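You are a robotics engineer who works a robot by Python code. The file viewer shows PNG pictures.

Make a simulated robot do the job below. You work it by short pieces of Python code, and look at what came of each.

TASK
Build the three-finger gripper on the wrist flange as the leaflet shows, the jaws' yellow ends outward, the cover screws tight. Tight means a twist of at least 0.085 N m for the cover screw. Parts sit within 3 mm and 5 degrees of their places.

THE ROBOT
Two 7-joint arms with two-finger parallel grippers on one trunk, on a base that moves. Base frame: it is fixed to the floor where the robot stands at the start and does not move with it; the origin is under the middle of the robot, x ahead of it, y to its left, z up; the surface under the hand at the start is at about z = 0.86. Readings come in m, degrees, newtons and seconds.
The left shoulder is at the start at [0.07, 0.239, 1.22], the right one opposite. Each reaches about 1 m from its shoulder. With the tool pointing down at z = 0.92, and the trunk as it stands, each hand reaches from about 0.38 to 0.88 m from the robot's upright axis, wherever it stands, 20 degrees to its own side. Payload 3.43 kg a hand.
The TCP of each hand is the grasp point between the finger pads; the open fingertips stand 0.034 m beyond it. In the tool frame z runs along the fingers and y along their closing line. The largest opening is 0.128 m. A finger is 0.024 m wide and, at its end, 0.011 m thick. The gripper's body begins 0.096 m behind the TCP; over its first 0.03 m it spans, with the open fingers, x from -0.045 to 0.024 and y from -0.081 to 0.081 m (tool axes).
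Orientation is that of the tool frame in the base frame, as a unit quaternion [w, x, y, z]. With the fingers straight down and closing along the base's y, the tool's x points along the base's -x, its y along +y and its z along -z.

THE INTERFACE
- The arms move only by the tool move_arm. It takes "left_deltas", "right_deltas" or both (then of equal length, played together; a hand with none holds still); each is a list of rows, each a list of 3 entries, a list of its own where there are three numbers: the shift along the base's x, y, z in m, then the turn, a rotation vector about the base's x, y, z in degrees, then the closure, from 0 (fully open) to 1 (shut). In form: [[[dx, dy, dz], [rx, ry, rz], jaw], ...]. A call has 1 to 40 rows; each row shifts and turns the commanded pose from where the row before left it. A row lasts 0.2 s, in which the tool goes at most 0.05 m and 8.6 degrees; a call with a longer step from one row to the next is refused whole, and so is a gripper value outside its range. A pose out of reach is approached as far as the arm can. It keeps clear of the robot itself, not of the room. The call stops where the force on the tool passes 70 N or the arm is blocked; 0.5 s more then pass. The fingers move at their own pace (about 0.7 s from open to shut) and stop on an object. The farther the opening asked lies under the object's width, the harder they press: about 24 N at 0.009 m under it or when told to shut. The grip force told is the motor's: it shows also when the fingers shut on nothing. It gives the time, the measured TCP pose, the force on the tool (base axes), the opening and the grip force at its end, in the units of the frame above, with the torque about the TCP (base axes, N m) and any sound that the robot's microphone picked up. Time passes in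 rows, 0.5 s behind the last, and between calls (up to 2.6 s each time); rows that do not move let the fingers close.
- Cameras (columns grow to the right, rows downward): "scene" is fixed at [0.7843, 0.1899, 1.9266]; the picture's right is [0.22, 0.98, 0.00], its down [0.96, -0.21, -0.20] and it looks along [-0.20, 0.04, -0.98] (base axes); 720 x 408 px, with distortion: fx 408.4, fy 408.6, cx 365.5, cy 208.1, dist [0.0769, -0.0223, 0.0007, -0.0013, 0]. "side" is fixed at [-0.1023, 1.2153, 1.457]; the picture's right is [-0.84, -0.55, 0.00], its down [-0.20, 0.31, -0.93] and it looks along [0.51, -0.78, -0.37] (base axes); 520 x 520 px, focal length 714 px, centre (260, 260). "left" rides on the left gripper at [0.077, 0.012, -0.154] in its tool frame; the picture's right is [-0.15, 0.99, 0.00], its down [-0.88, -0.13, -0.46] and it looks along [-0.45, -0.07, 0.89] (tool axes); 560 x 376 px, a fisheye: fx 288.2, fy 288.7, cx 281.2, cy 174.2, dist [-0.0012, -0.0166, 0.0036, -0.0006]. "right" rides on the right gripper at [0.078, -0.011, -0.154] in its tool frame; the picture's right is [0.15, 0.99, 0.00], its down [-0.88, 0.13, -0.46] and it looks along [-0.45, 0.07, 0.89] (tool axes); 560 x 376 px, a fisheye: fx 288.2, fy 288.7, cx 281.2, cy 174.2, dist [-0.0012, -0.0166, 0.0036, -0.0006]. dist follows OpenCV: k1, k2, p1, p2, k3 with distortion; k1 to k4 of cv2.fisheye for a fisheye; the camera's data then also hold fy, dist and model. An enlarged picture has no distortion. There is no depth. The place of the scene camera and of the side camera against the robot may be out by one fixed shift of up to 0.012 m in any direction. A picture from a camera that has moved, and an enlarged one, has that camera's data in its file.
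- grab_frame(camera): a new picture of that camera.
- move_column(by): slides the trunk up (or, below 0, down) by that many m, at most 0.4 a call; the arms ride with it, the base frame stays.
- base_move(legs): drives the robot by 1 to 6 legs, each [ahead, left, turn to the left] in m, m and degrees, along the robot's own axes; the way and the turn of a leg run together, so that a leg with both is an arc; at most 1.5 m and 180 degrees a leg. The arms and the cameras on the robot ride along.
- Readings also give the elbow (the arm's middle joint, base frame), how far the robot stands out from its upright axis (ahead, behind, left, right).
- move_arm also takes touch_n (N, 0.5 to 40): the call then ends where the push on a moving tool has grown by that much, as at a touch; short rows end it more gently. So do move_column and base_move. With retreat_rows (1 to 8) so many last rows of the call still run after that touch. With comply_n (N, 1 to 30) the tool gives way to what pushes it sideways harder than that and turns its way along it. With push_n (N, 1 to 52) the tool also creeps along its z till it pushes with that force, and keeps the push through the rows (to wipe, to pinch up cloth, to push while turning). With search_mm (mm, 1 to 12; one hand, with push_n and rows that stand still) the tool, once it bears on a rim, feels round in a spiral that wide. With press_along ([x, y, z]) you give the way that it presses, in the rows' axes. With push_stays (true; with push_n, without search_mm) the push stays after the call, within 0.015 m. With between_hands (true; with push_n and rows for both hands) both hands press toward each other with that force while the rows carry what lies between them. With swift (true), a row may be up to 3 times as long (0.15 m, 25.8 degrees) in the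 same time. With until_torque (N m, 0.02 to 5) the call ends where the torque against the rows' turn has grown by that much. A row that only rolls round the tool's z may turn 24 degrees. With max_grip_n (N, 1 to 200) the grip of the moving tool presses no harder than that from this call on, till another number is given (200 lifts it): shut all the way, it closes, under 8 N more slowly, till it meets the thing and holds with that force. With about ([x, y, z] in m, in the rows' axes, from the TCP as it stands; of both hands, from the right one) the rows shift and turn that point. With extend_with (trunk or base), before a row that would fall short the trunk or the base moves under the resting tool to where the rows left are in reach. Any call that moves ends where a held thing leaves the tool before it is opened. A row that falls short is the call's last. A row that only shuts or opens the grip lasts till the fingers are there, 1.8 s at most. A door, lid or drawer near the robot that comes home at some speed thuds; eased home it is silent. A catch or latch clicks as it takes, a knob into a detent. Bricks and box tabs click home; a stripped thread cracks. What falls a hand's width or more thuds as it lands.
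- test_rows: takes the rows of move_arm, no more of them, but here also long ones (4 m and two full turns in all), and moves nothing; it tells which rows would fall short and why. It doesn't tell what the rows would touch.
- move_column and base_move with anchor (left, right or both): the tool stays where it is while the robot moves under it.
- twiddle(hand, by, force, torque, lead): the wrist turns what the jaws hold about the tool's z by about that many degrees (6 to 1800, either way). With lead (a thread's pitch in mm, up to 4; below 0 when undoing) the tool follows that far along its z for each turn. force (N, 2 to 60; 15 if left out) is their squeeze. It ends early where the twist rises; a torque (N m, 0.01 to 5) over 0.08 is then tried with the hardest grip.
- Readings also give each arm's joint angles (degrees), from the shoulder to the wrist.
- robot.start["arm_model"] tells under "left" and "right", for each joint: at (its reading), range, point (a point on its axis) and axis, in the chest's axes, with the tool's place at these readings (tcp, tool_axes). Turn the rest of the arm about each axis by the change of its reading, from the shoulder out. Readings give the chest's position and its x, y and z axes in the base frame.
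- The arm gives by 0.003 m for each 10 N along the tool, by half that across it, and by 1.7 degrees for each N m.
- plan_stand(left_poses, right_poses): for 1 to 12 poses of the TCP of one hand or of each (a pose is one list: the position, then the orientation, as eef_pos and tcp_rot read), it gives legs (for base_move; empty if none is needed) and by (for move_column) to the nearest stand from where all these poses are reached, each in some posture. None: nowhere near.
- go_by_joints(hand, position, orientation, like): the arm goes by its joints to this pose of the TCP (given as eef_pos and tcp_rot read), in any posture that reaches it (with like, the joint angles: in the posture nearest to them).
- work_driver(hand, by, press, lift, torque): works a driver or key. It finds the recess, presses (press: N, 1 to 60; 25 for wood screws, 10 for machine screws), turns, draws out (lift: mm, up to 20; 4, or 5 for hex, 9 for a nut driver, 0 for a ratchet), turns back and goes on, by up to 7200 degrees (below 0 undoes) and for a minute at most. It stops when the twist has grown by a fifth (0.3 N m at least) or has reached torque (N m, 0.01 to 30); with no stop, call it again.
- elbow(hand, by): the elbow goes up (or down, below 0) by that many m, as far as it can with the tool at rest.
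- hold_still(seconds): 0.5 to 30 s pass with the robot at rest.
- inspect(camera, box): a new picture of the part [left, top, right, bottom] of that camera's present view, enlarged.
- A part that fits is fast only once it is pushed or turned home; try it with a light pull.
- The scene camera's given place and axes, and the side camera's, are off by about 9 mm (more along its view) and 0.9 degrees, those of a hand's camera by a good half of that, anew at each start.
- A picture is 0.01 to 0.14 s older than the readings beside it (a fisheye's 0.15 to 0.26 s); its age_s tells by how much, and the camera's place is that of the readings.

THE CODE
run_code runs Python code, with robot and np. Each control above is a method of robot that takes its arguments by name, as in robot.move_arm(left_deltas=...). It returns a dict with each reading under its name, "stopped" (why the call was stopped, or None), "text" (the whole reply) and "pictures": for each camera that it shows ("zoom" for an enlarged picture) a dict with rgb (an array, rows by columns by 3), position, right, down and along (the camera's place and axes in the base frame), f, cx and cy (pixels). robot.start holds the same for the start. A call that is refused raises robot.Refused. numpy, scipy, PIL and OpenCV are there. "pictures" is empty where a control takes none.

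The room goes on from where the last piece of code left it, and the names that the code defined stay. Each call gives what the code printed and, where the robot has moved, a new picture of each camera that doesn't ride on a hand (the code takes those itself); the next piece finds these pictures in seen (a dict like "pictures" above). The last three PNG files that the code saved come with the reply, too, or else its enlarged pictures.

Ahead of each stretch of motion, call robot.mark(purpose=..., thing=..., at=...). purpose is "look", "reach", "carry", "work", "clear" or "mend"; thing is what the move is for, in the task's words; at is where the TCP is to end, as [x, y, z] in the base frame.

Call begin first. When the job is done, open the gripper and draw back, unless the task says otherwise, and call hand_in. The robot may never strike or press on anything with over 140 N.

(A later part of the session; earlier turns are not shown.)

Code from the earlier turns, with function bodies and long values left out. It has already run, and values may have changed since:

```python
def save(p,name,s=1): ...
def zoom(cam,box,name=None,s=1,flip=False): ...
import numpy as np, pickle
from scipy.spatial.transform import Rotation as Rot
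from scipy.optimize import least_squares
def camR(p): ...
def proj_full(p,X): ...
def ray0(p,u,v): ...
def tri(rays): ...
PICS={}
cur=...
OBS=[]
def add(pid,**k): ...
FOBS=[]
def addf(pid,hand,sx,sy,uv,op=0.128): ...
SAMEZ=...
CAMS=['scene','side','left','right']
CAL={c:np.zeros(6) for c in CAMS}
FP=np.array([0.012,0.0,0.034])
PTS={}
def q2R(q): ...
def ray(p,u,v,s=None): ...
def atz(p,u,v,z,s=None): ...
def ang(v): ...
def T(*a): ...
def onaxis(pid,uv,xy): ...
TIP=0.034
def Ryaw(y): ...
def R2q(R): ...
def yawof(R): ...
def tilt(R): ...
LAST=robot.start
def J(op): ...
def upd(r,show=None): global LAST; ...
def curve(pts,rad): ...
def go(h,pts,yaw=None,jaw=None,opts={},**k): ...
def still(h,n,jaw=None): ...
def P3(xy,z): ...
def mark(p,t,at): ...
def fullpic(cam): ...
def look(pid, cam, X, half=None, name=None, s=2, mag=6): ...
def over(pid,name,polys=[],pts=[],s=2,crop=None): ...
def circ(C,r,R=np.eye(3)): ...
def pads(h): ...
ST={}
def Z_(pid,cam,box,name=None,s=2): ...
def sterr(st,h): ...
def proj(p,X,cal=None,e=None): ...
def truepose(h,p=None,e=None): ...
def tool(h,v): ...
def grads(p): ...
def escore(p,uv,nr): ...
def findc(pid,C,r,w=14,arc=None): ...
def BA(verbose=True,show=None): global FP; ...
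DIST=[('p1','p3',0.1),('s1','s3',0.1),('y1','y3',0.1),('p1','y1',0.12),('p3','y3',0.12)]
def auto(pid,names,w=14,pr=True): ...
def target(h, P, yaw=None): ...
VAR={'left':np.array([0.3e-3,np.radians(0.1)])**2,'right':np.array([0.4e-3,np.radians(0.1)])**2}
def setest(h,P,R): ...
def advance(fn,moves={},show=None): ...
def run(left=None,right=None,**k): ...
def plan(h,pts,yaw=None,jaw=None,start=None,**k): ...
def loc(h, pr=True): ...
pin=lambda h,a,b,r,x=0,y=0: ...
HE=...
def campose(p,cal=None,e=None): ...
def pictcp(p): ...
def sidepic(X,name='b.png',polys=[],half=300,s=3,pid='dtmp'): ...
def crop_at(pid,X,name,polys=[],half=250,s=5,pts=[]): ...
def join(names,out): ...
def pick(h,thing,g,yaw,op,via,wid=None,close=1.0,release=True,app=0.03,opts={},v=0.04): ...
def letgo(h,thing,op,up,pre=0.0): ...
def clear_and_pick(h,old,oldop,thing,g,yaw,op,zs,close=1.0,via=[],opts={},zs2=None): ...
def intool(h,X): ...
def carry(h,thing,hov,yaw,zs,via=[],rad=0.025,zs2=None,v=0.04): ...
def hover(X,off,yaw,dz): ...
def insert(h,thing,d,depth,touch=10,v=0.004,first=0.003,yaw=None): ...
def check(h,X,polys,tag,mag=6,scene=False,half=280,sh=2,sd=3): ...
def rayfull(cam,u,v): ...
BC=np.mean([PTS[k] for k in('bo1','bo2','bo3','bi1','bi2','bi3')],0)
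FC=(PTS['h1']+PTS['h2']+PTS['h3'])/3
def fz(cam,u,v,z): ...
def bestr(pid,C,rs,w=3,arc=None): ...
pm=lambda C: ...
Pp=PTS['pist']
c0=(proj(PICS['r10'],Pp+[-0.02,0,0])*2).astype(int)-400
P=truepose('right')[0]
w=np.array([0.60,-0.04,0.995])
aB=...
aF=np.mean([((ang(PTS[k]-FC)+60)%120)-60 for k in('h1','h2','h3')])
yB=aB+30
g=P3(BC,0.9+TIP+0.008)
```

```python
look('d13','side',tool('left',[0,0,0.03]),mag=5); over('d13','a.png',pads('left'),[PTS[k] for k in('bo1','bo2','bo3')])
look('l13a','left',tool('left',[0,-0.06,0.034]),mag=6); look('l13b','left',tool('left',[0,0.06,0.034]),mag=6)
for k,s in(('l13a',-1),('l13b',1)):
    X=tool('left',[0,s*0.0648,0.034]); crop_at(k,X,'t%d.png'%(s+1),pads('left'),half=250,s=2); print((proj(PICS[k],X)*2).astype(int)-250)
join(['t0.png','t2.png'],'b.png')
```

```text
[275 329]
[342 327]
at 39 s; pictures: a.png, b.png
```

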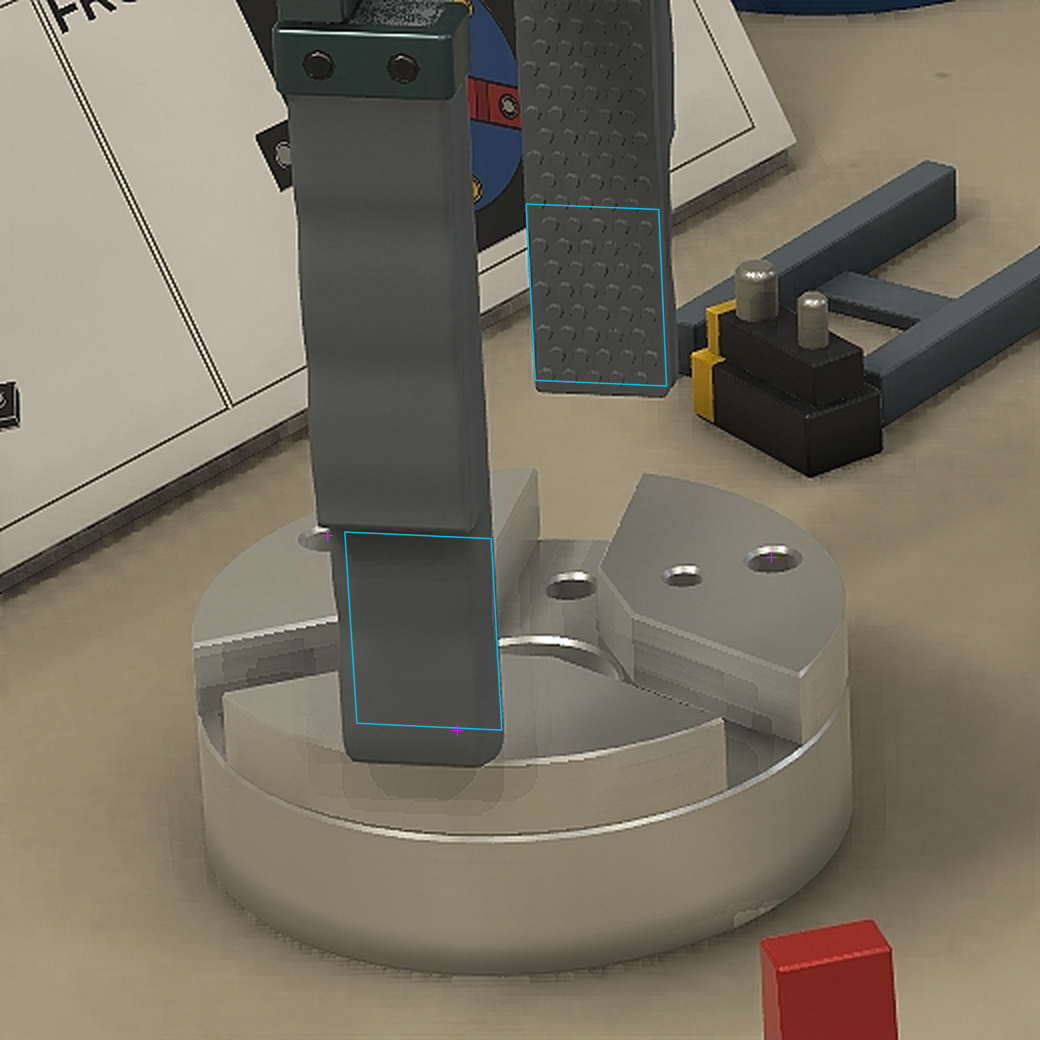

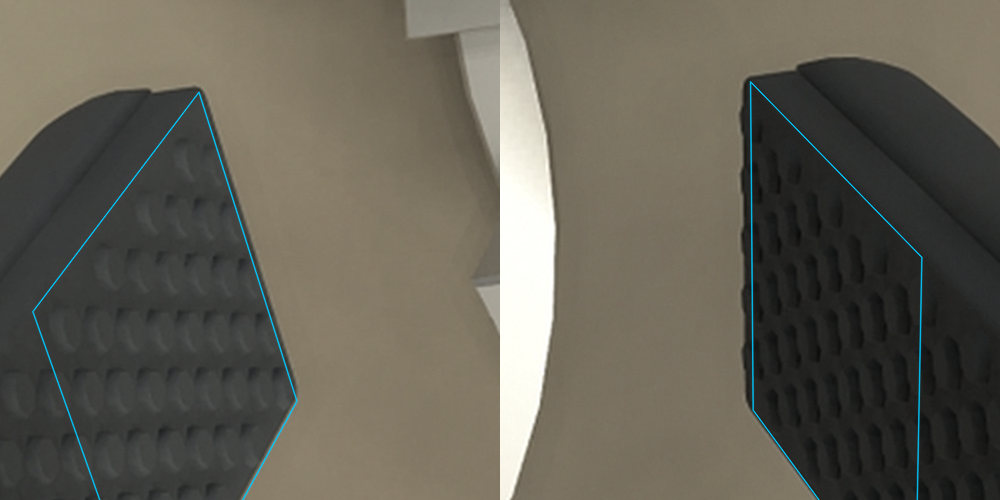

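```python
FOBS[:]=[f for f in FOBS if f[0] not in('l_fl','l_fing','s_lf')]
addf('l13a','left',1,-1,(275+201,329+86));addf('l13a','left',-1,-1,(275+299,329+401));addf('l13b','left',1,1,(342+247,327+78));addf('l13b','left',-1,1,(342+247,327+407))
addf('d13','left',-1,-1,(534,391));addf('d13','left',1,-1,(668,397))
FS={c:0. for c in CAMS}
def proj(p,X,cal=None,e=None,fs=None):
    o,R=campose(p,cal,e); c=(np.array(X)-o)@R; f=p['f']*(1+(FS[p['cam']] if fs is None else fs))
    return np.stack([f*c[...,0]/c[...,2]+p['cx'],f*c[...,1]/c[...,2]+p['cy']],-1)
def ray(p,u,v,s=None):
    if isinstance(p,str): p=PICS[p]
    s=p['s'] if s is None else s; f=p['f']*(1+FS[p['cam']])
    o,R=campose(p); d=R@np.array([(u/s-p['cx'])/f,(v/s-p['cy'])/f,1]); return o,d/np.linalg.norm(d)
def BA(verbose=True,sf=0.003):
    global FP
    names=sorted({n for _,n,_ in OBS}); idx={n:i for i,n in enumerate(names)}
    sts=sorted({(PICS[pid]['st'],PICS[pid]['cam']) for pid,_,_ in OBS if PICS[pid]['cam'] in HE}|{(PICS[f[0]]['st'],f[1]) for f in FOBS}); si={s:i for i,s in enumerate(sts)}
    X0=[PTS[n] if n in PTS else tri([ray(pid,*uv,s=1) for pid,m,uv in OBS if m==n])[0] for n in names]
    x0=np.concatenate([CAL[c] for c in CAMS]+[FP]+[[FS[c] for c in CAMS]]+[sterr(*s) for s in sts]+X0); o=31+6*len(sts)
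    byp={}
    for pid,n,uv in OBS: byp.setdefault(pid,[]).append((idx[n],uv))
    byp={k:(np.array([a for a,b in v]),np.array([b for a,b in v])) for k,v in byp.items()}
    def res(x,det=False):
        cal={c:x[6*i:6*i+6] for i,c in enumerate(CAMS)}; fp=x[24:27]; fs=dict(zip(CAMS,x[27:31])); E=x[31:o].reshape(-1,6); X=x[o:].reshape(-1,3)
        ee=lambda p: E[si[(p['st'],p['cam'])]] if p['cam'] in HE else None
        r=[];D={}
        for pid,(ii,uv) in byp.items():
            p=PICS[pid]; e=proj(p,X[ii],cal[p['cam']],ee(p),fs[p['cam']])-uv; D[pid]=(ii,e); r.append(e.ravel()/(0.6 if p['cam'] in HE else 0.4))
        F=[]
        for pid,h,sx,sy,op,uv in FOBS:
            p=PICS[pid]; P,R=truepose(h,p,E[si[(p['st'],h)]]); W=P+R@np.array([sx*fp[0],sy*(op/2+fp[1]),fp[2]])
            e=proj(p,W,cal[p['cam']],ee(p),fs[p['cam']])-uv; F.append(e); r.append(e/(1.2 if p['cam'] in HE else 0.7))
        for c in CAMS:
            k=1 if c in('scene','side') else 0.55
            r.append(cal[c][:3]/(0.009*k)); r.append(cal[c][3:]/np.radians(0.7*k))
        r.append((fp-np.array([0.012,0,0.034]))/np.array([0.0005,0.001,0.0002])); r.append(x[27:31]/sf)
        r.append((E[:,:3]/0.0008).ravel()); r.append((E[:,3:]/np.radians(0.18)).ravel())
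        for g in SAMEZ:
            z=X[[idx[n] for n in g if n in idx],2]; r.append((z-z.mean())/0.0001)
        r.append([(np.linalg.norm(X[idx[a]]-X[idx[b]])-d)/0.0002 for a,b,d in DIST])
        if det: return D,F
        return np.concatenate(r)
    s=least_squares(res,x0,x_scale=0.001,loss='soft_l1',f_scale=2,max_nfev=8); x=s.x
    for i,c in enumerate(CAMS): CAL[c]=x[6*i:6*i+6].copy(); FS[c]=x[27+i]
    FP=x[24:27].copy()
    for k in sts: ST[k]=x[31+6*si[k]:37+6*si[k]].copy()
    for n in names: PTS[n]=x[o+3*idx[n]:o+3+3*idx[n]].copy()
    D,F=res(x,True)
    if verbose:
        for c in CAMS: print(c,(CAL[c][:3]*1000).round(1),np.degrees(CAL[c][3:]).round(2),round(FS[c],4))
        print('FP',FP*1000,'h1',PTS['h1']*1000,'cost',s.cost)
        for k in sts: print(k,(ST[k][:3]*1000).round(2),np.degrees(ST[k][3:]).round(2))
        print({pid:round(float(np.sqrt((e**2).mean())),2) for pid,(ii,e) in D.items() if np.sqrt((e**2).mean())>0.45})
        print([(f[0],e.round(1).tolist()) for f,e in zip(FOBS,F) if np.abs(e).max()>1.2])
import time; t0=time.time(); BA(); print(time.time()-t0,truepose('left')[0])
```

```text
scene [ 9.1 -6.8  2.7] [-0.84 -0.04 -0.11] 0.0005
side [2.4 4.3 7.7] [-0.2  -0.21 -0.23] 0.0021
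left [-1.3  2.8 -7.8] [-0.11  0.17  0.09] 0.0025
right [-0.7 -1.8 -9.1] [ 0.22  0.01 -0.28] -0.0001
FP [11.8894  0.9638 34.0155] h1 [520.7035 199.9964 899.0349] cost 157.92643284580925
(0, 'left') [0.47 0.24 0.02] [-0.05  0.1   0.03]
(0, 'right') [-0.66  0.56 -0.32] [ 0.23  0.11 -0.08]
(1, 'left') [-0.11  0.51 -1.59] [ 0.07  0.02 -0.06]
(1, 'right') [1.04 0.52 0.59] [ 0.03  0.08 -0.09]
(2, 'right') [ 0.  0. -0.] [-0.  0.  0.]
(3, 'right') [-0.18 -1.34  0.35] [-0.22 -0.29  0.08]
(5, 'right') [ 0.14 -0.1   0.53] [-0.    0.03  0.01]
(8, 'right') [ 0.5   0.02 -0.84] [0.03 0.13 0.02]
(9, 'right') [-0.22 -0.98  0.57] [-0.   -0.03 -0.02]
(12, 'right') [ 0.21 -0.86 -0.12] [-0.02  0.   -0.05]
(13, 'right') [0.96 0.1  0.34] [ 0.02 -0.05  0.07]
(16, 'right') [-1.7   0.61  0.04] [0.02 0.03 0.01]
(17, 'right') [-0.18  1.1   0.02] [ 0.01  0.   -0.08]
(18, 'left') [-0.48  0.2  -0.65] [ 0.02  0.11 -0.08]
(19, 'left') [ 0.   -0.99  0.66] [ 0.24 -0.02 -0.13]
{'l_fl': 0.62, 'r_rack': 0.63, 'r1b': 0.51, 'r3': 0.85, 'r3c': 0.97, 'r6': 0.64, 'r7': 0.7}
[('d_lf', [-0.9, -1.5]), ('r1', [1.3, -2.4]), ('r1', [0.9, -2.0]), ('r2', [-1.6, -0.9]), ('r3b', [0.5, -1.9]), ('d3', [-2.0, -1.4]), ('l13a', [0.2, -2.0])]
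6.944448232650757 [0.6309 0.3955 0.9438]
at 39 s; pictures: none, as the robot has not moved
```

```python
BC=np.mean([PTS[k] for k in('bo1','bo2','bo3','bi1','bi2','bi3')],0);FC=(PTS['h1']+PTS['h2']+PTS['h3'])/3;CC=np.mean([PTS[k] for k in('co1','co2','co3','ci1','ci2','ci3')],0)
aB=np.mean([((ang(PTS[k]-BC)+60)%120)-60 for k in('bo1','bo2','bo3')]);aF=np.mean([((ang(PTS[k]-FC)+60)%120)-60 for k in('h1','h2','h3')]); print(aB,aF,BC,FC)
g=P3(BC,0.866+TIP); mark('reach','gripper body',g)
run(left=plan('left',[g],aB+30,0,v=0.02)+still('left',1,1.0))
def Rz(a): return Rot.from_euler('z',a,degrees=True).as_matrix()
def pol(r,a,z=0): return np.array([r*np.cos(np.radians(a)),r*np.sin(np.radians(a)),z])
# body model, origin at the centre of its top, x along a slot
BODY=[(pol(0.045,a+60),0.0049) for a in(0,120,240)]+[(pol(0.029,a+60),0.0037) for a in(0,120,240)]+[(pol(0.036,a,-0.014),0.0049) for a in(0,120,240)]
def fitpose(pids,model,C,R,w=14,sig=(0.003,2,1.0),pr=True,minsc=0.55):
    # pose of a part from its round holes; sig: place (m), yaw, tilt (deg)
    ob=[]
    for pid in pids:
        p=PICS[pid]; H,W=p['rgb'].shape[:2]
        for i,(m,r) in enumerate(model):
            X=C+R@m; uv=proj(p,X)
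            if not(20<uv[0]<W-20 and 20<uv[1]<H-20): continue
            c,b,s=findc(pid,X,r,w)
            if s>minsc: ob.append((p,m,c,i))
    sg=np.r_[np.ones(3)*sig[0],np.radians([sig[2],sig[2],sig[1]])]
    f=lambda e: np.concatenate([(proj(p,C+e[:3]+Rot.from_rotvec(e[3:]).as_matrix()@R@m)-c)/0.5 for p,m,c,i in ob]+[e/sg])
    s=least_squares(f,np.zeros(6),x_scale=0.001,loss='cauchy',f_scale=2); e=s.x; C2=C+e[:3]; R2=Rot.from_rotvec(e[3:]).as_matrix()@R
    if pr: print('fit',(C2*1000).round(2),'yaw %.2f'%ang(R2[:,0]),'zaxis',np.degrees(R2[:2,2]).round(2),'res',[(o[3],round(float(np.linalg.norm(x))*0.5,1)) for o,x in zip(ob,s.fun[:-6].reshape(-1,2))])
    return C2,R2
look('l14','left',BC,mag=2.8); C,R=fitpose(['l14'],BODY,BC,Rz(aB+60))
P,Rt=truepose('left'); inh=((C-P)@Rt,Rt.T@R); print('in hand',inh[0]*1000)
yP=yawof(Rt)+(aF-ang(R[:,0])); hov=P3(FC,FC[2]+0.04+0.0175+0.005)-Ryaw(yP)@inh[0]; print(yP,hov)
carry('left','gripper body',hov,yP,hov[2]+0.012,rad=0.03,v=0.03)
P,Rt=truepose('left'); look('l15','left',P+Rt@inh[0],mag=2.8); C,R=fitpose(['l15'],BODY,P+Rt@inh[0],Rt@inh[1]); print('in hand',(C-P)@Rt*1000)
over('l15','a.png',[circ(PTS[k]+[0,0,0.0175],0.003) for k in('h1','h2','h3')])
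bodyo=lambda C,R:[circ(C,0.055,R),circ(C-R[:,2]*0.04,0.055,R)]+[circ(C+R@m,r,R) for m,r in BODY[:6]]
look('d15','side',FC+[0,0,0.035],mag=6); over('d15','b.png',bodyo(C,R))
look('r15','right',FC+[0,0,0.03],mag=4); over('r15','c.png',[],s=1)
```

```text
-2.206365508831297 2.9226508505799487 [0.631  0.396  0.9002] [0.5402 0.1698 0.8991]
l t 41.5 est [631.  395.8 899.7] yaw 27.77 [-0.04 -0.03] read-pred [-0.3 -1.2 -1.8] [-0.31 -0.19 -0.14] F [1.2, -0.2, -0.3] T [0.26, 0.11, -0.03] op 0.1097 g 23.9 stop: None
fit [632.21 396.46 901.18] yaw 58.20 zaxis [ 0.22 -0.36] res [(0, 0.2), (1, 0.4), (2, 0.3), (3, 0.4), (4, 0.3), (5, 0.3), (6, 0.4), (7, 1.3), (8, 1.1)]
in hand [-1.4293  0.0167 -1.5183]
-27.504956686019554 [0.539  0.1705 0.9601]
l t 44.8 est [539.7 174.5 965.4] yaw -27.53 [-0.42 -0.03] read-pred [0.7 4.  5.3] [-0.72 -0.06 -0.04] F [0.3, 0.0, -7.2] T [-0.02, 0.01, 0.02] op 0.1097 g 23.6 stop: None
   >> left hand out of reach, approached as far as the arm can: row 13 (row 13: joint 1, 2 at its end (1 is at the shoulder); short by 0.004 m and 0.0 degrees)
fit [540.69 174.1  967.87] yaw 2.87 zaxis [ 0.2  -0.14] res [(0, 1.5), (1, 4.4), (2, 0.6), (3, 0.2), (4, 1.0), (5, 0.6), (6, 1.2), (7, 2.6), (8, 1.7)]
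in hand [-1.0782  0.0853 -2.4712]
at 45 s; pictures: scene, side, a.png, b.png, c.png
```

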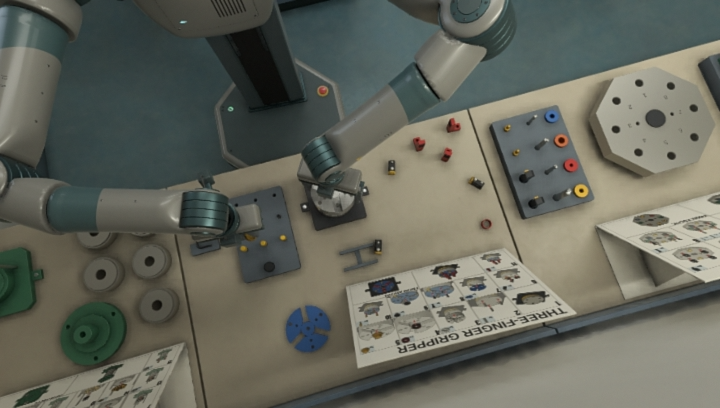

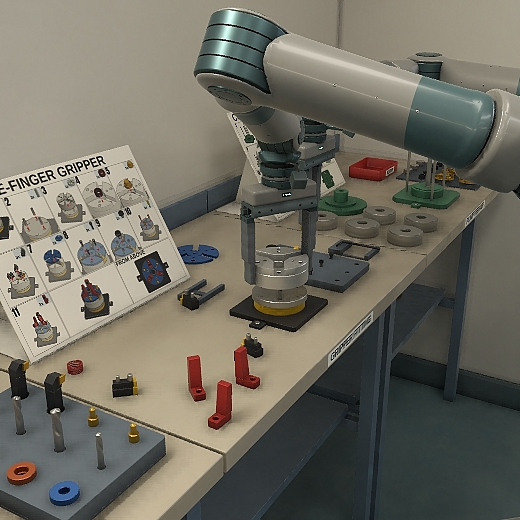

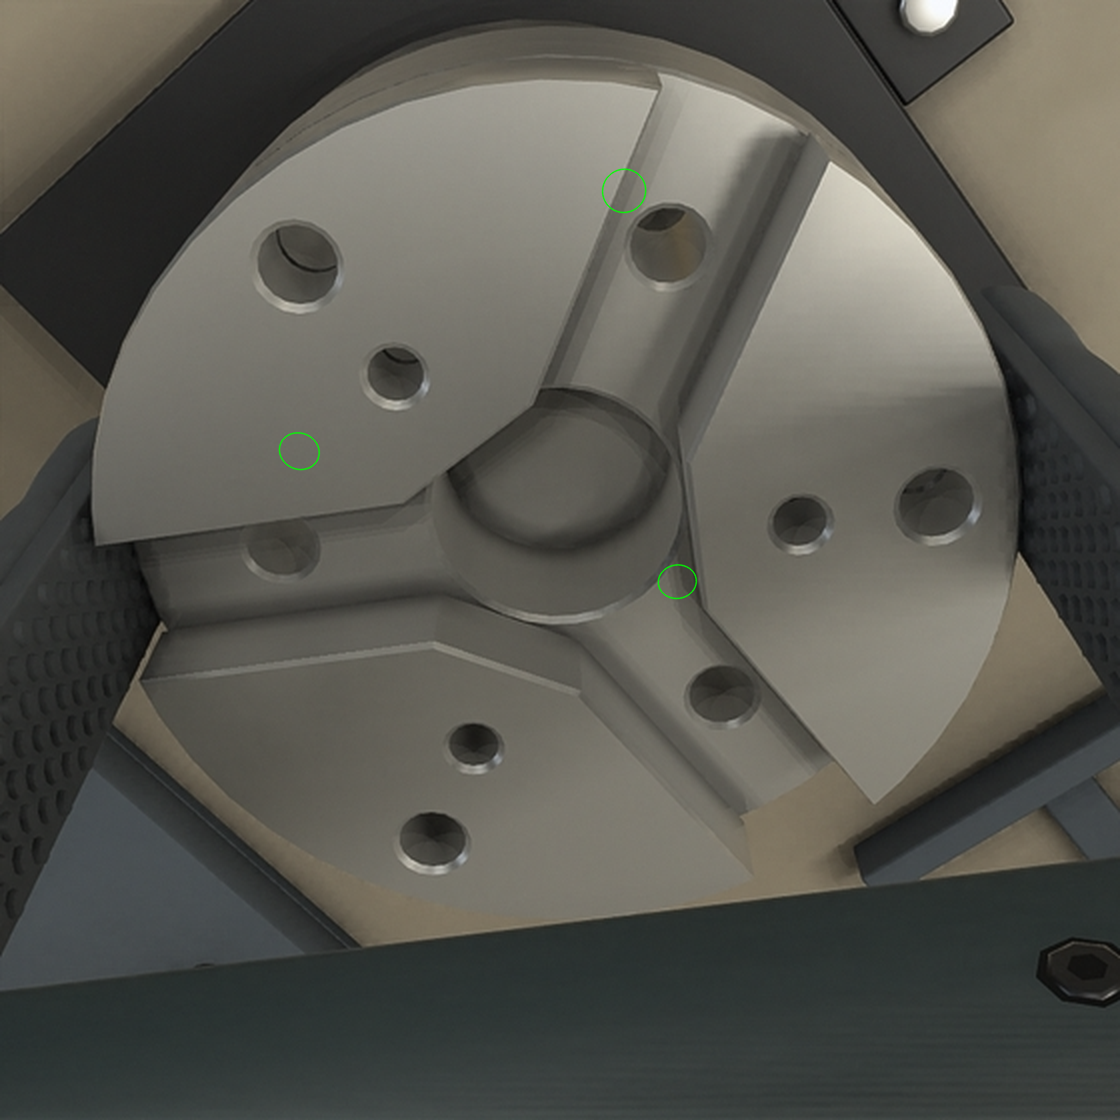

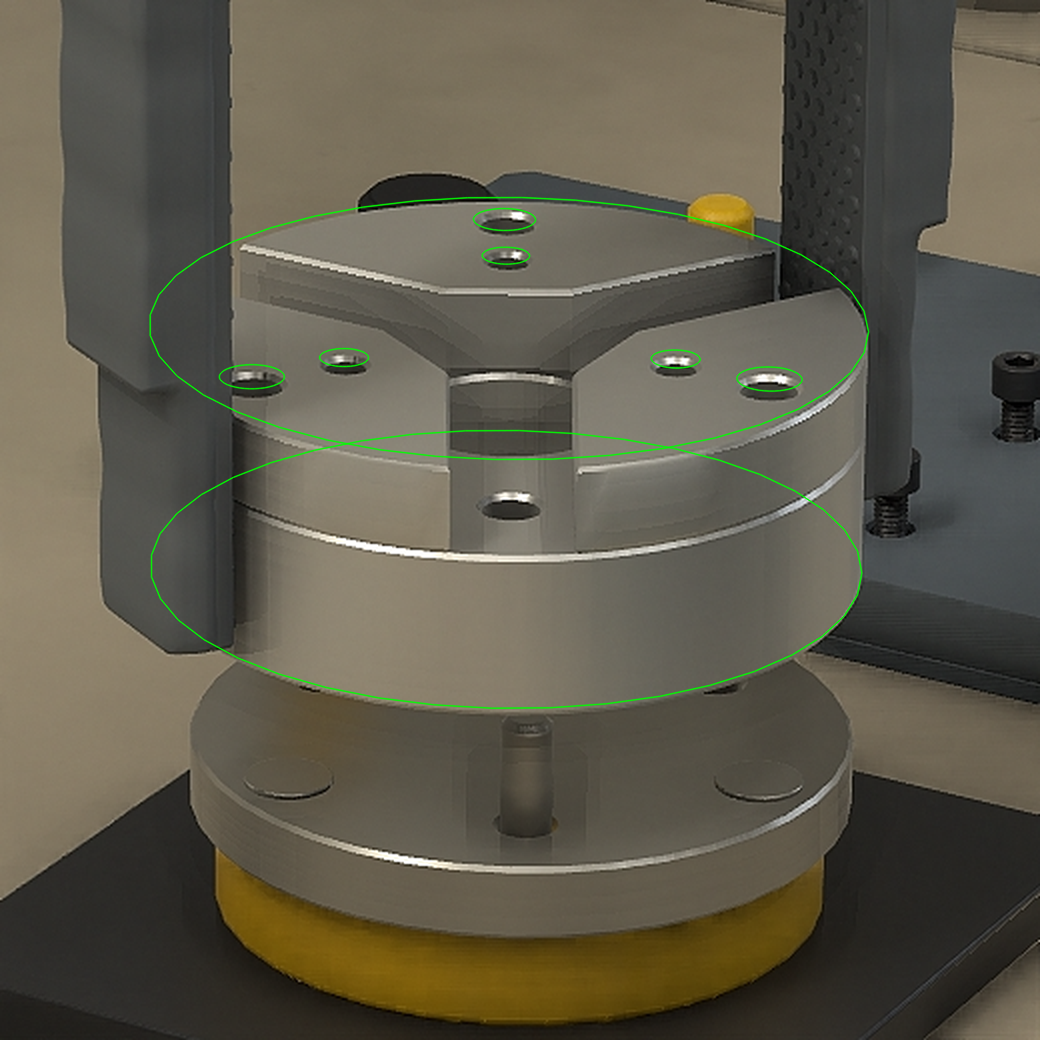

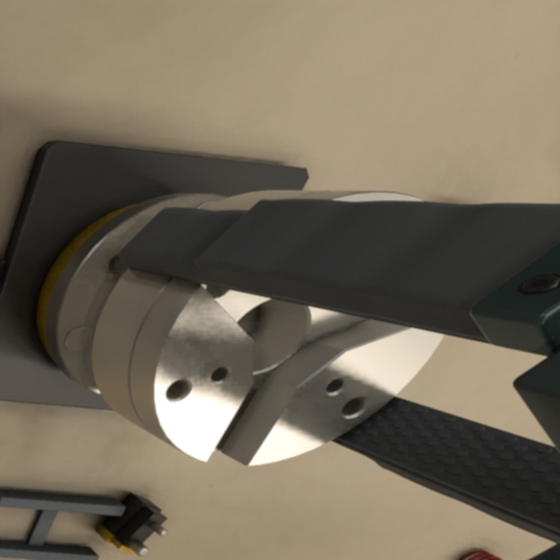

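```python
print(LAST['left_joint angles'],LAST['left_elbow'],LAST['chest position'],LAST['trunk travel left (down, up)'])
AM=robot.start['arm_model']
def fk(h,q,chest=None):
    m=AM[h]; R=np.eye(3); t=np.zeros(3); el=None
    for i in range(7):
        if i==3: el=R@np.array(m['point'][3])+t
        Ri=Rot.from_rotvec(np.array(m['axis'][i])*np.radians(q[i]-m['at'][i])).as_matrix(); p=np.array(m['point'][i])
        t=R@(p-Ri@p)+t; R=R@Ri
    c=np.array(LAST['chest position']) if chest is None else np.array(chest); A=np.array(LAST['chest axes']).T
    return c+A@(R@np.array(m['tcp'])+t),A@R@np.array(m['tool_axes']).T,c+A@el
print(fk('left',LAST['left_joint angles'])[0],cur['left'][0])
def ik(h,P,R,q0,chest=None,fix=None):
    def f(q):
        p,r,e=fk(h,q,chest); o=[(p-P)*1000,np.degrees(Rot.from_matrix(r@R.T).as_rotvec())*3]
        o.append([(q[fix[0]]-fix[1])] if fix else 0.01*(q-q0)); return np.concatenate(o)
    s=least_squares(f,np.array(q0,float)); return s.x,np.linalg.norm(s.fun[:6])
q0=np.array(LAST['left_joint angles'])
for dz in(0,-0.05,-0.10,-0.15):
    ch=np.array(LAST['chest position'])+[0,0,dz]
    for j3 in(0,15,30,45,60):
        q,e=ik('left',P3(FC,0.938),Ryaw(-27.5),q0,ch,(2,j3)); print(dz,q.round(),round(e,1),fk('left',q,ch)[2].round(2))
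P=truepose('left')[0]
print(robot.test_rows(left_deltas=[[[0,0,-0.01],[0,0,0],1.0]]*3)['text'])
```

```text
[-66.4, 146.3, 54.2, 115.7, 99.3, -61.6, 46.1] [0.4156, 0.4559, 1.3576] [0.0068, 0.0012, 1.2246] [-0.704, 0.236]
[0.5375 0.1736 0.9675] [0.5397 0.1745 0.9654]
0 [-48. 193.   0. 114. 207. -19. -43.] 0.0 [0.4  0.15 1.48]
0 [-50. 176.  15. 114. 140. -22.  17.] 0.0 [0.42 0.26 1.48]
0 [-56. 162.  30. 114. 112. -37.  40.] 0.0 [0.43 0.36 1.43]
0 [-64. 152.  45. 114. 101. -53.  46.] 0.0 [0.43 0.42 1.37]
0 [-74. 145.  60. 114.  94. -66.  48.] 0.0 [0.43 0.46 1.31]
-0.05 [-41. 193.  -0. 115. 203. -25. -40.] 0.0 [0.37 0.14 1.47]
-0.05 [-43. 176.  15. 115. 149. -26.   9.] 0.0 [0.39 0.26 1.46]
-0.05 [-49. 162.  30. 115. 120. -40.  33.] 0.0 [0.4  0.36 1.42]
-0.05 [-58. 152.  45. 115. 108. -55.  42.] 0.0 [0.41 0.42 1.36]
-0.05 [-68. 145.  60. 115. 100. -68.  46.] 0.0 [0.42 0.46 1.3 ]
-0.1 [-35. 193.   0. 114. 200. -31. -38.] 0.0 [0.34 0.15 1.45]
-0.1 [-38. 176.  15. 114. 156. -32.   3.] 0.0 [0.36 0.26 1.44]
-0.1 [-43. 162.  30. 114. 129. -43.  27.] 0.0 [0.38 0.36 1.4 ]
-0.1 [-52. 152.  45. 114. 115. -57.  38.] 0.0 [0.39 0.42 1.35]
-0.1 [-62. 145.  60. 114. 106. -69.  43.] 0.0 [0.41 0.46 1.28]
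-0.15 [-30. 192.  -0. 113. 197. -38. -35.] 0.0 [0.31 0.15 1.42]
-0.15 [-32. 176.  15. 113. 162. -38.  -2.] 0.0 [0.33 0.26 1.42]
-0.15 [-38. 162.  30. 113. 136. -48.  21.] 0.0 [0.35 0.35 1.38]
-0.15 [-46. 152.  45. 113. 121. -60.  33.] 0.0 [0.37 0.42 1.33]
-0.15 [-56. 146.  60. 113. 113. -72.  40.] 0.0 [0.39 0.46 1.27]
left hand would fall short: row 1, 2, 3 (row 1: joint 1, 2 at its end (1 is at the shoulder); short by 0.006 m and 0.0 degrees; another posture of the arm reaches the last pose; with extend_with the robot looks for a place from which the rows are in reach)
at 45 s; pictures: scene, side
```

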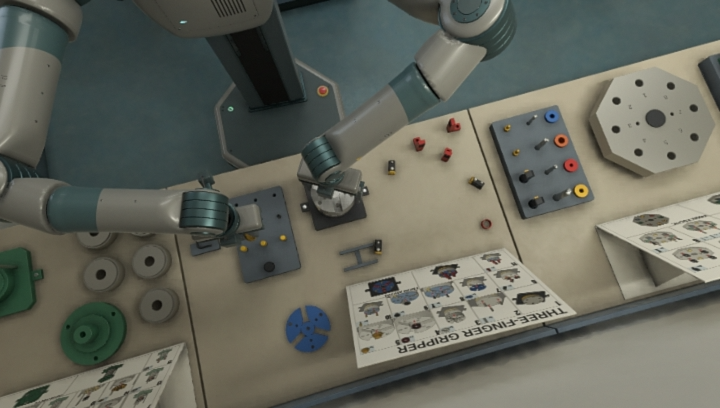

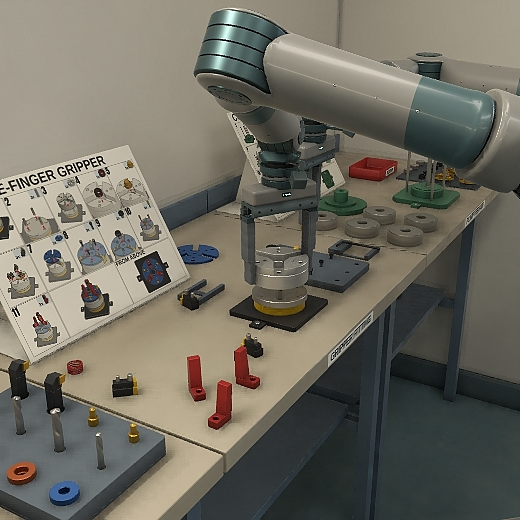

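```python
def margin(h,P,yaw,q0,ch):
    best=None; rg=np.array(AM[h]['range'])
    for j3 in (np.arange(10,100,10) if h=='left' else np.arange(-130,-50,10)):
        q,e=ik(h,np.array(P),Ryaw(yaw),q0,ch,(2,j3)); m=min((q-rg[:,0])[:6].min(),(rg[:,1]-q)[:6].min()) if e<0.5 else -99
        if best is None or m>best[0]: best=(round(m),q.round().astype(int).tolist())
    return best
c0=np.array(LAST['chest position']); qr=np.array(LAST['right_joint angles'])
for dx in(0,0.1):
  for dz in(-0.10,-0.15):
    ch=c0+[dx,0,dz]; print('dx',dx,'dz',dz)
    for nm,P,y in[('flange',P3(FC,0.938),-27),('jaw far',(0.558,0.138,0.975),-117),('fing',(0.558,0.138,1.01),-117),('jawA',(0.49,0.336,0.91),-13),('f1',(0.45,0.42,0.93),0),('spring',(0.691,0.541,0.9),0)]: print('  L',nm,margin('left',P,y,q0,ch))
    for nm,P,y in[('flange',P3(FC,1.03),0),('cover',P3(CC,0.895),4),('screw',(0.56,-0.08,0.92),0)]: print('  R',nm,margin('right',P,y,qr,ch))
```

```text
dx 0 dz -0.1
  L flange (2, [-62, 145, 60, 114, 106, -69, 44])
  L jaw far (-1, [-65, 148, 70, 109, 108, -78, -46])
  L fing (-1, [-62, 148, 70, 107, 112, -79, -48])
  L jawA (16, [-50, 126, 40, 123, 101, -66, 43])
  L f1 (19, [-42, 109, 40, 125, 99, -79, 46])
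  L spring (6, [-60, 141, 20, 63, 138, -63, -3])
  R flange (17, [107, -6, -90, 78, -73, 92, -95])
  R cover (-99, [93, -16, -130, 10, -50, 78, -160])
  R screw (37, [109, 25, -110, 107, -77, 74, -103])
dx 0 dz -0.15
  L flange (3, [-63, 143, 70, 113, 108, -79, 43])
  L jaw far (-1, [-60, 148, 70, 107, 114, -80, -48])
  L fing (0, [-63, 147, 80, 105, 113, -89, -47])
  L jawA (21, [-43, 126, 40, 122, 108, -69, 40])
  L f1 (21, [-23, 119, 20, 123, 110, -71, 41])
  L spring (8, [-58, 137, 30, 62, 129, -72, 0])
  R flange (16, [112, -7, -90, 75, -68, 93, -98])
  R cover (-99, [97, -16, -130, 10, -48, 81, -160])
  R screw (37, [114, 24, -110, 106, -71, 76, -105])
dx 0.1 dz -0.1
  L flange (5, [-58, 142, 60, 132, 103, -67, 58])
  L jaw far (2, [-61, 145, 70, 127, 107, -74, -32])
  L fing (2, [-56, 145, 70, 125, 113, -75, -34])
  L jawA (4, [-29, 136, 10, 140, 100, -44, 49])
  L f1 (4, [-8, 99, 10, 140, 98, -84, 51])
  L spring (19, [-47, 127, 20, 88, 120, -61, 12])
  R flange (18, [111, -5, -90, 95, -69, 86, -80])
  R cover (21, [94, -2, -100, 46, -80, 86, -136])
  R screw (19, [95, 29, -90, 125, -85, 90, -84])
dx 0.1 dz -0.15
  L flange (7, [-59, 140, 70, 131, 109, -76, 57])
  L jaw far (4, [-62, 143, 80, 125, 112, -83, -32])
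  L fing (3, [-58, 144, 80, 122, 117, -85, -35])
  L jawA (5, [-20, 137, 10, 139, 112, -48, 41])
  L f1 (6, [-1, 104, 10, 138, 106, -86, 49])
  L spring (20, [-46, 123, 30, 87, 115, -72, 14])
  R flange (18, [118, -5, -90, 92, -63, 87, -84])
  R cover (20, [95, -3, -90, 45, -86, 93, -136])
  R screw (20, [102, 29, -90, 124, -78, 89, -85])
at 45 s; pictures: none, as the robot has not moved
```

```python
for dx,dy,dz in((0.11,-0.06,0),(0.11,-0.06,-0.08),(0.11,-0.09,-0.08),(0.12,-0.09,0)):
    ch=c0+[dx,dy,dz]; print(dx,dy,dz)
    for nm,P,y in[('flange',P3(FC,0.938),-27),('jaw far',(0.558,0.138,0.975),-117),('fing',(0.558,0.138,1.01),-117),('jawA',(0.49,0.336,0.91),-13),('f1',(0.45,0.42,0.93),0),('spring',(0.691,0.541,0.9),0)]: print('  L',nm,margin('left',P,y,q0,ch))
    for nm,P,y in[('flange',(0.525,0.21,1.0),0),('cover',P3(CC,0.895),4),('screw',(0.56,-0.08,0.92),0)]: print('  R',nm,margin('right',P,y,qr,ch))
def rayplane(cam,u,v,P,n):
    o,d=rayfull(cam,u,v); return (o+d*np.dot(np.array(P)-o,n)/np.dot(d,n)).round(3)
print('leg foot far bench',fz('side',450,441,0.0),'edge there',fz('side',487,195,0.86), 'leg',[rayplane('side',u,400,[0,-0.21,0],[0,1,0]) for u in (360,372,383)])
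```

```text
0.11 -0.06 0
  L flange (6, [-60, 140, 40, 135, 86, -53, 60])
  L jaw far (5, [-61, 141, 50, 132, 94, -60, -32])
  L fing (6, [-55, 141, 50, 132, 100, -61, -35])
  L jawA (7, [-53, 107, 30, 137, 79, -66, 47])
  L f1 (9, [-47, 81, 40, 135, 81, -89, 39])
  L spring (9, [-57, 129, 10, 80, 130, -47, -2])
  R flange (3, [92, -20, -90, 84, -88, 90, -76])
  R cover (11, [85, -12, -100, 33, -85, 81, -138])
  R screw (23, [80, 20, -90, 121, -100, 92, -80])
0.11 -0.06 -0.08
  L flange (8, [-54, 135, 50, 136, 99, -64, 53])
  L jaw far (9, [-56, 138, 60, 131, 105, -70, -37])
  L fing (9, [-51, 138, 60, 130, 111, -71, -40])
  L jawA (6, [-25, 117, 10, 138, 94, -61, 42])
  L f1 (9, [-29, 80, 40, 135, 91, -104, 40])
  L spring (19, [-47, 128, 10, 82, 128, -56, -1])
  R flange (4, [105, -19, -90, 83, -75, 87, -78])
  R cover (12, [86, -11, -80, 37, -101, 93, -137])
  R screw (22, [92, 20, -90, 122, -88, 90, -78])
0.11 -0.09 -0.08
  L flange (8, [-54, 129, 50, 136, 99, -67, 48])
  L jaw far (11, [-49, 136, 50, 132, 107, -65, -43])
  L fing (14, [-51, 133, 60, 130, 110, -74, -43])
  L jawA (8, [-52, 96, 50, 136, 91, -86, 37])
  L f1 (12, [-51, 80, 60, 132, 91, -101, 34])
  L spring (18, [-48, 127, 10, 77, 129, -58, -5])
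  R flange (-1, [105, -24, -90, 76, -75, 88, -81])
  R cover (6, [89, -17, -90, 26, -91, 89, -140])
  R screw (25, [92, 16, -90, 119, -88, 90, -77])
0.12 -0.09 0
  L flange (7, [-53, 140, 30, 137, 86, -47, 57])
  L jaw far (6, [-54, 141, 40, 134, 94, -54, -35])
  L fing (10, [-55, 136, 50, 134, 98, -64, -37])
  L jawA (8, [-50, 99, 30, 136, 79, -72, 40])
  L f1 (12, [-41, 74, 40, 132, 80, -96, 31])
  L spring (9, [-57, 127, 10, 77, 130, -49, -6])
  R flange (-1, [92, -24, -90, 79, -88, 90, -77])
  R cover (7, [82, -16, -90, 29, -96, 84, -138])
  R screw (25, [107, 9, -120, 119, -88, 58, -74])
leg foot far bench [ 0.466 -0.807  0.   ] edge there [ 0.444 -0.801  0.86 ] leg [array([ 0.533, -0.21 ,  0.458]), array([ 0.501, -0.21 ,  0.469]), array([ 0.473, -0.21 ,  0.48 ])]
at 45 s; pictures: none, as the robot has not moved
```

```python
mark('carry','gripper body',truepose('left')[0])
r=advance(lambda: robot.move_column(by=-0.08,anchor='both'),{'left':'free','right':'free'})
print(r['left_joint angles'],r['right_joint angles'],r['chest position'],r['stands out'])
```

```text
l t 46.6 est [539.7 174.2 966.4] yaw -27.54 [-0.7   0.05] read-pred [0. 0. 0.] [0. 0. 0.] F [-0.8, -0.6, -7.7] T [-0.01, 0.02, 0.01] op 0.1097 g 24.0 stop: None
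r t 46.6 est [601.9 -39.7 996.5] yaw -0.11 [-0.11 -0.23] read-pred [0. 0. 0.] [0. 0. 0.] F [0.3, -0.1, -0.7] T [0.05, 0.01, 0.02] op 0.0207 g 24.6 stop: None
[-58.9, 145.1, 57.9, 115.0, 108.7, -68.0, 41.8] [98.3, 20.3, -87.4, 95.1, -82.1, 94.6, -104.6] [0.0069, 0.0012, 1.1424] [0.649, 0.299, 0.545, 0.423]
at 47 s; pictures: scene, side
```

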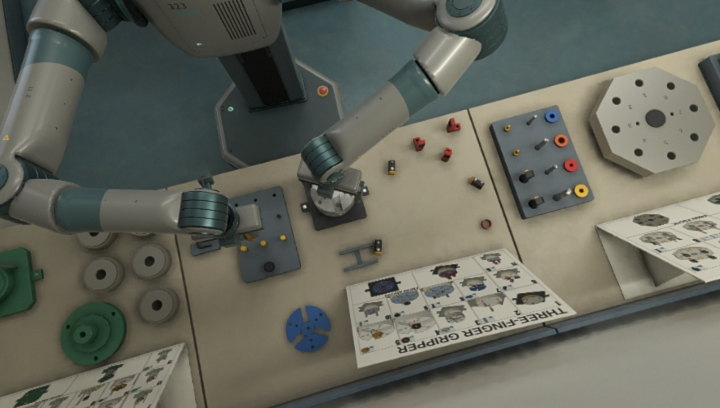

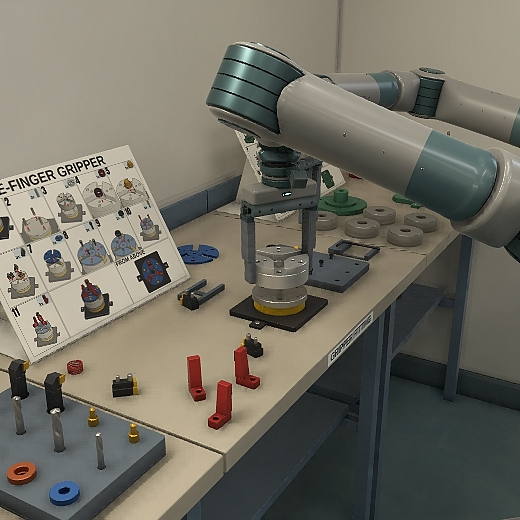

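```python
r=advance(lambda: robot.base_move(legs=[[0.11,-0.04,0]],anchor='both'),{'left':'free','right':'free'})
print(r['left_joint angles'],r['right_joint angles'],r['chest position'],r['stands out'],r['robot x, y, heading'])
P,Rt=truepose('left')
look('l16','left',P+Rt@inh[0],mag=2.2,name='a.png')
look('d16','side',FC+[0,0,0.035],mag=6); over('d16','b.png',bodyo(P+Rt@inh[0],Rt@inh[1]))
print(robot.test_rows(left_deltas=[[[0,-0.0015,-0.01],[0,0,0],1.0]]*3)['text'])
```

```text
l t 49.9 est [541.8 173.2 964.9] yaw -27.65 [-0.67  0.16] read-pred [0. 0. 0.] [0. 0. 0.] F [0.2, 0.0, -7.7] T [0.03, -0.03, -0.02] op 0.1097 g 24.0 stop: None
r t 49.9 est [602.1 -41.7 997.7] yaw -0.23 [-0.12 -0.23] read-pred [0. 0. 0.] [0. 0. 0.] F [0.1, 0.1, -2.0] T [0.0, -0.03, -0.01] op 0.0206 g 24.0 stop: None
[-52.7, 135.8, 54.9, 135.5, 104.1, -66.6, 52.7] [99.0, 17.7, -86.0, 112.1, -80.0, 93.0, -84.9] [0.1162, -0.0392, 1.1436] [0.569, 0.299, 0.604, 0.398] [0.1086, -0.0427, -0.1]
every row is in reach
at 50 s; pictures: scene, side, a.png, b.png
```

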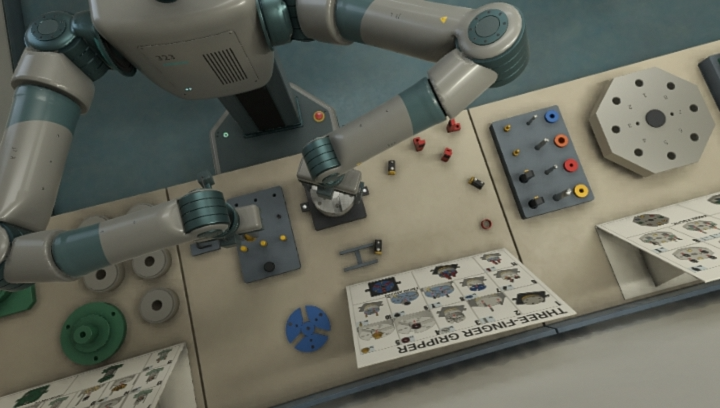

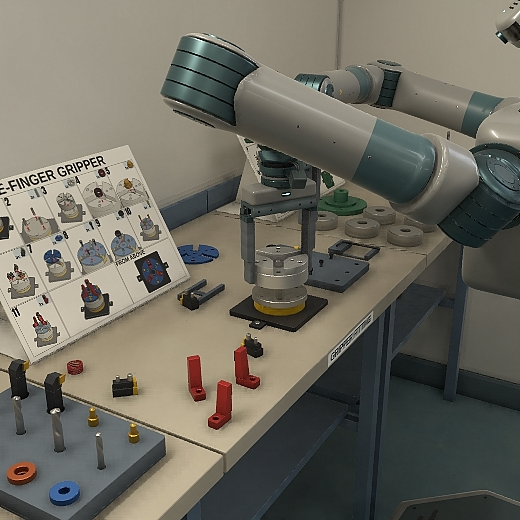

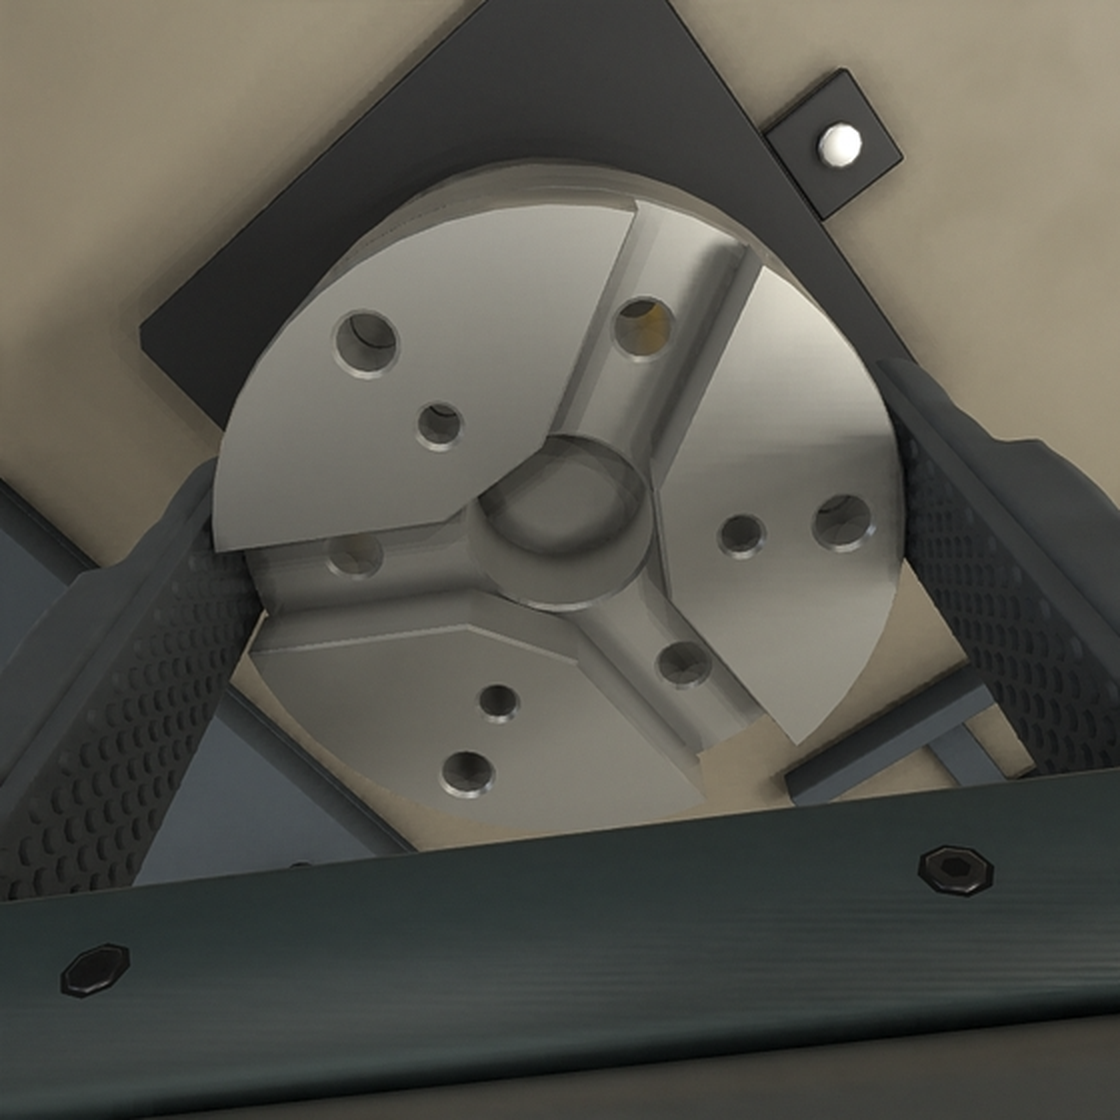

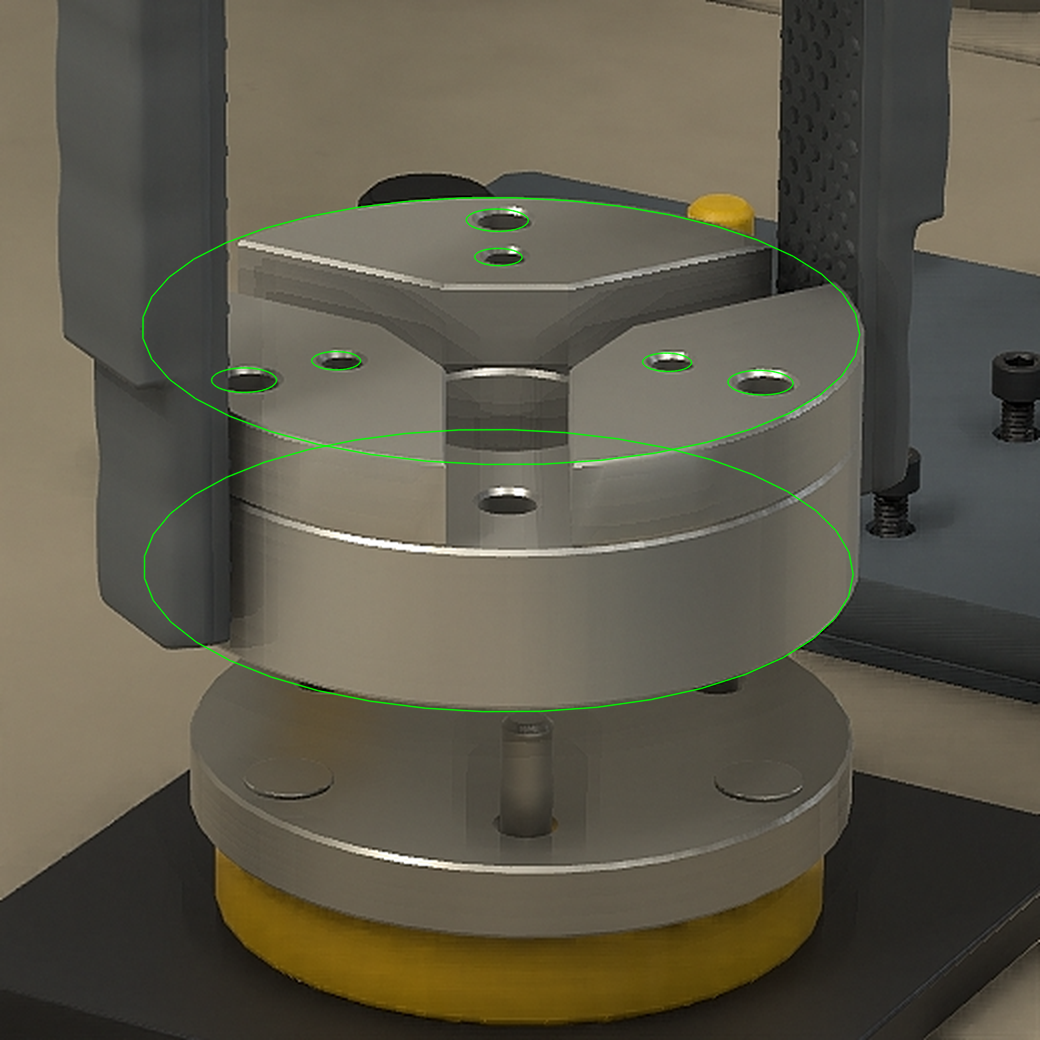

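```python
def findc(pid,C,r,w=14,arc=None):
    p=PICS[pid]; t=np.linspace(0,2*np.pi,48,endpoint=False) if arc is None else np.radians(np.linspace(arc[0],arc[1],40))
    rings=[(r,0)] if np.isscalar(r) else r; UV=[];NR=[]
    for rr,dz in rings:
        f=lambda t: proj(p,np.array(C)+np.stack([rr*np.cos(t),rr*np.sin(t),0*t+dz],1))
        tg=f(t+0.01)-f(t-0.01); nr=np.stack([tg[:,1],-tg[:,0]],1); nr/=np.linalg.norm(nr,axis=1)[:,None]; UV.append(f(t)); NR.append(nr)
    uv=np.concatenate(UV); nr=np.concatenate(NR); b=np.zeros(2)
    for W,st in((w,1.),(1.,0.2)):
        a=np.arange(-W,W+1e-6,st); D=np.stack(np.meshgrid(a,a),-1).reshape(-1,2)+b
        sc=escore(p,uv[None]+D[:,None],nr[None]).mean(1); b=D[sc.argmax()]
    return proj(p,np.array(C))+b,b,sc.max()
def ch(ro,c): return [(ro,0),(ro-c,-c)]
C0=P+Rt@inh[0];R0b=Rt@inh[1]
for i in (0,3,6):
    o=[(round(findc('l15',PICS['l15']['tcp']['left'][0]*0+ (lambda t:t[0]+t[1]@(inh[0]+inh[1]@BODY[i][0]))(truepose('left',PICS['l15'])),ch(ro,c),10)[2],2),round(ro*1000,1),round(c*1000,1)) for ro in BODY[i][1]+np.arange(-0.0003,0.0004,0.0001) for c in(0.0004,0.0006,0.0008,0.001)]
    print(sorted(o)[-2:])
look('l16b','left',PTS['jAb'],mag=3); look('l16c','left',PTS['s2'],mag=3); look('s16','scene',FC+[0.02,0,0.06])
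over('l16b','t1.png',[],[PTS[k] for k in('jAb','jAs','f1','f3','jCb','jCs','boltL')],s=1);over('l16c','t2.png',[],[PTS[k] for k in('s1','s2','s3','y1','y2','y3')],s=1)
crop_at('s16',C0,'t3.png',bodyo(C0,R0b),half=280,s=2);join(['t1.png','t2.png','t3.png'],'a.png')
```

```text
[(np.float64(0.97), np.float64(5.1), 0.8), (np.float64(0.98), np.float64(4.6), 0.4)]
[(np.float64(1.05), np.float64(3.9), 0.8), (np.float64(1.08), np.float64(3.4), 0.4)]
[(np.float64(0.98), np.float64(4.6), 0.4), (np.float64(0.99), np.float64(4.7), 0.4)]
at 50 s; pictures: a.png
```

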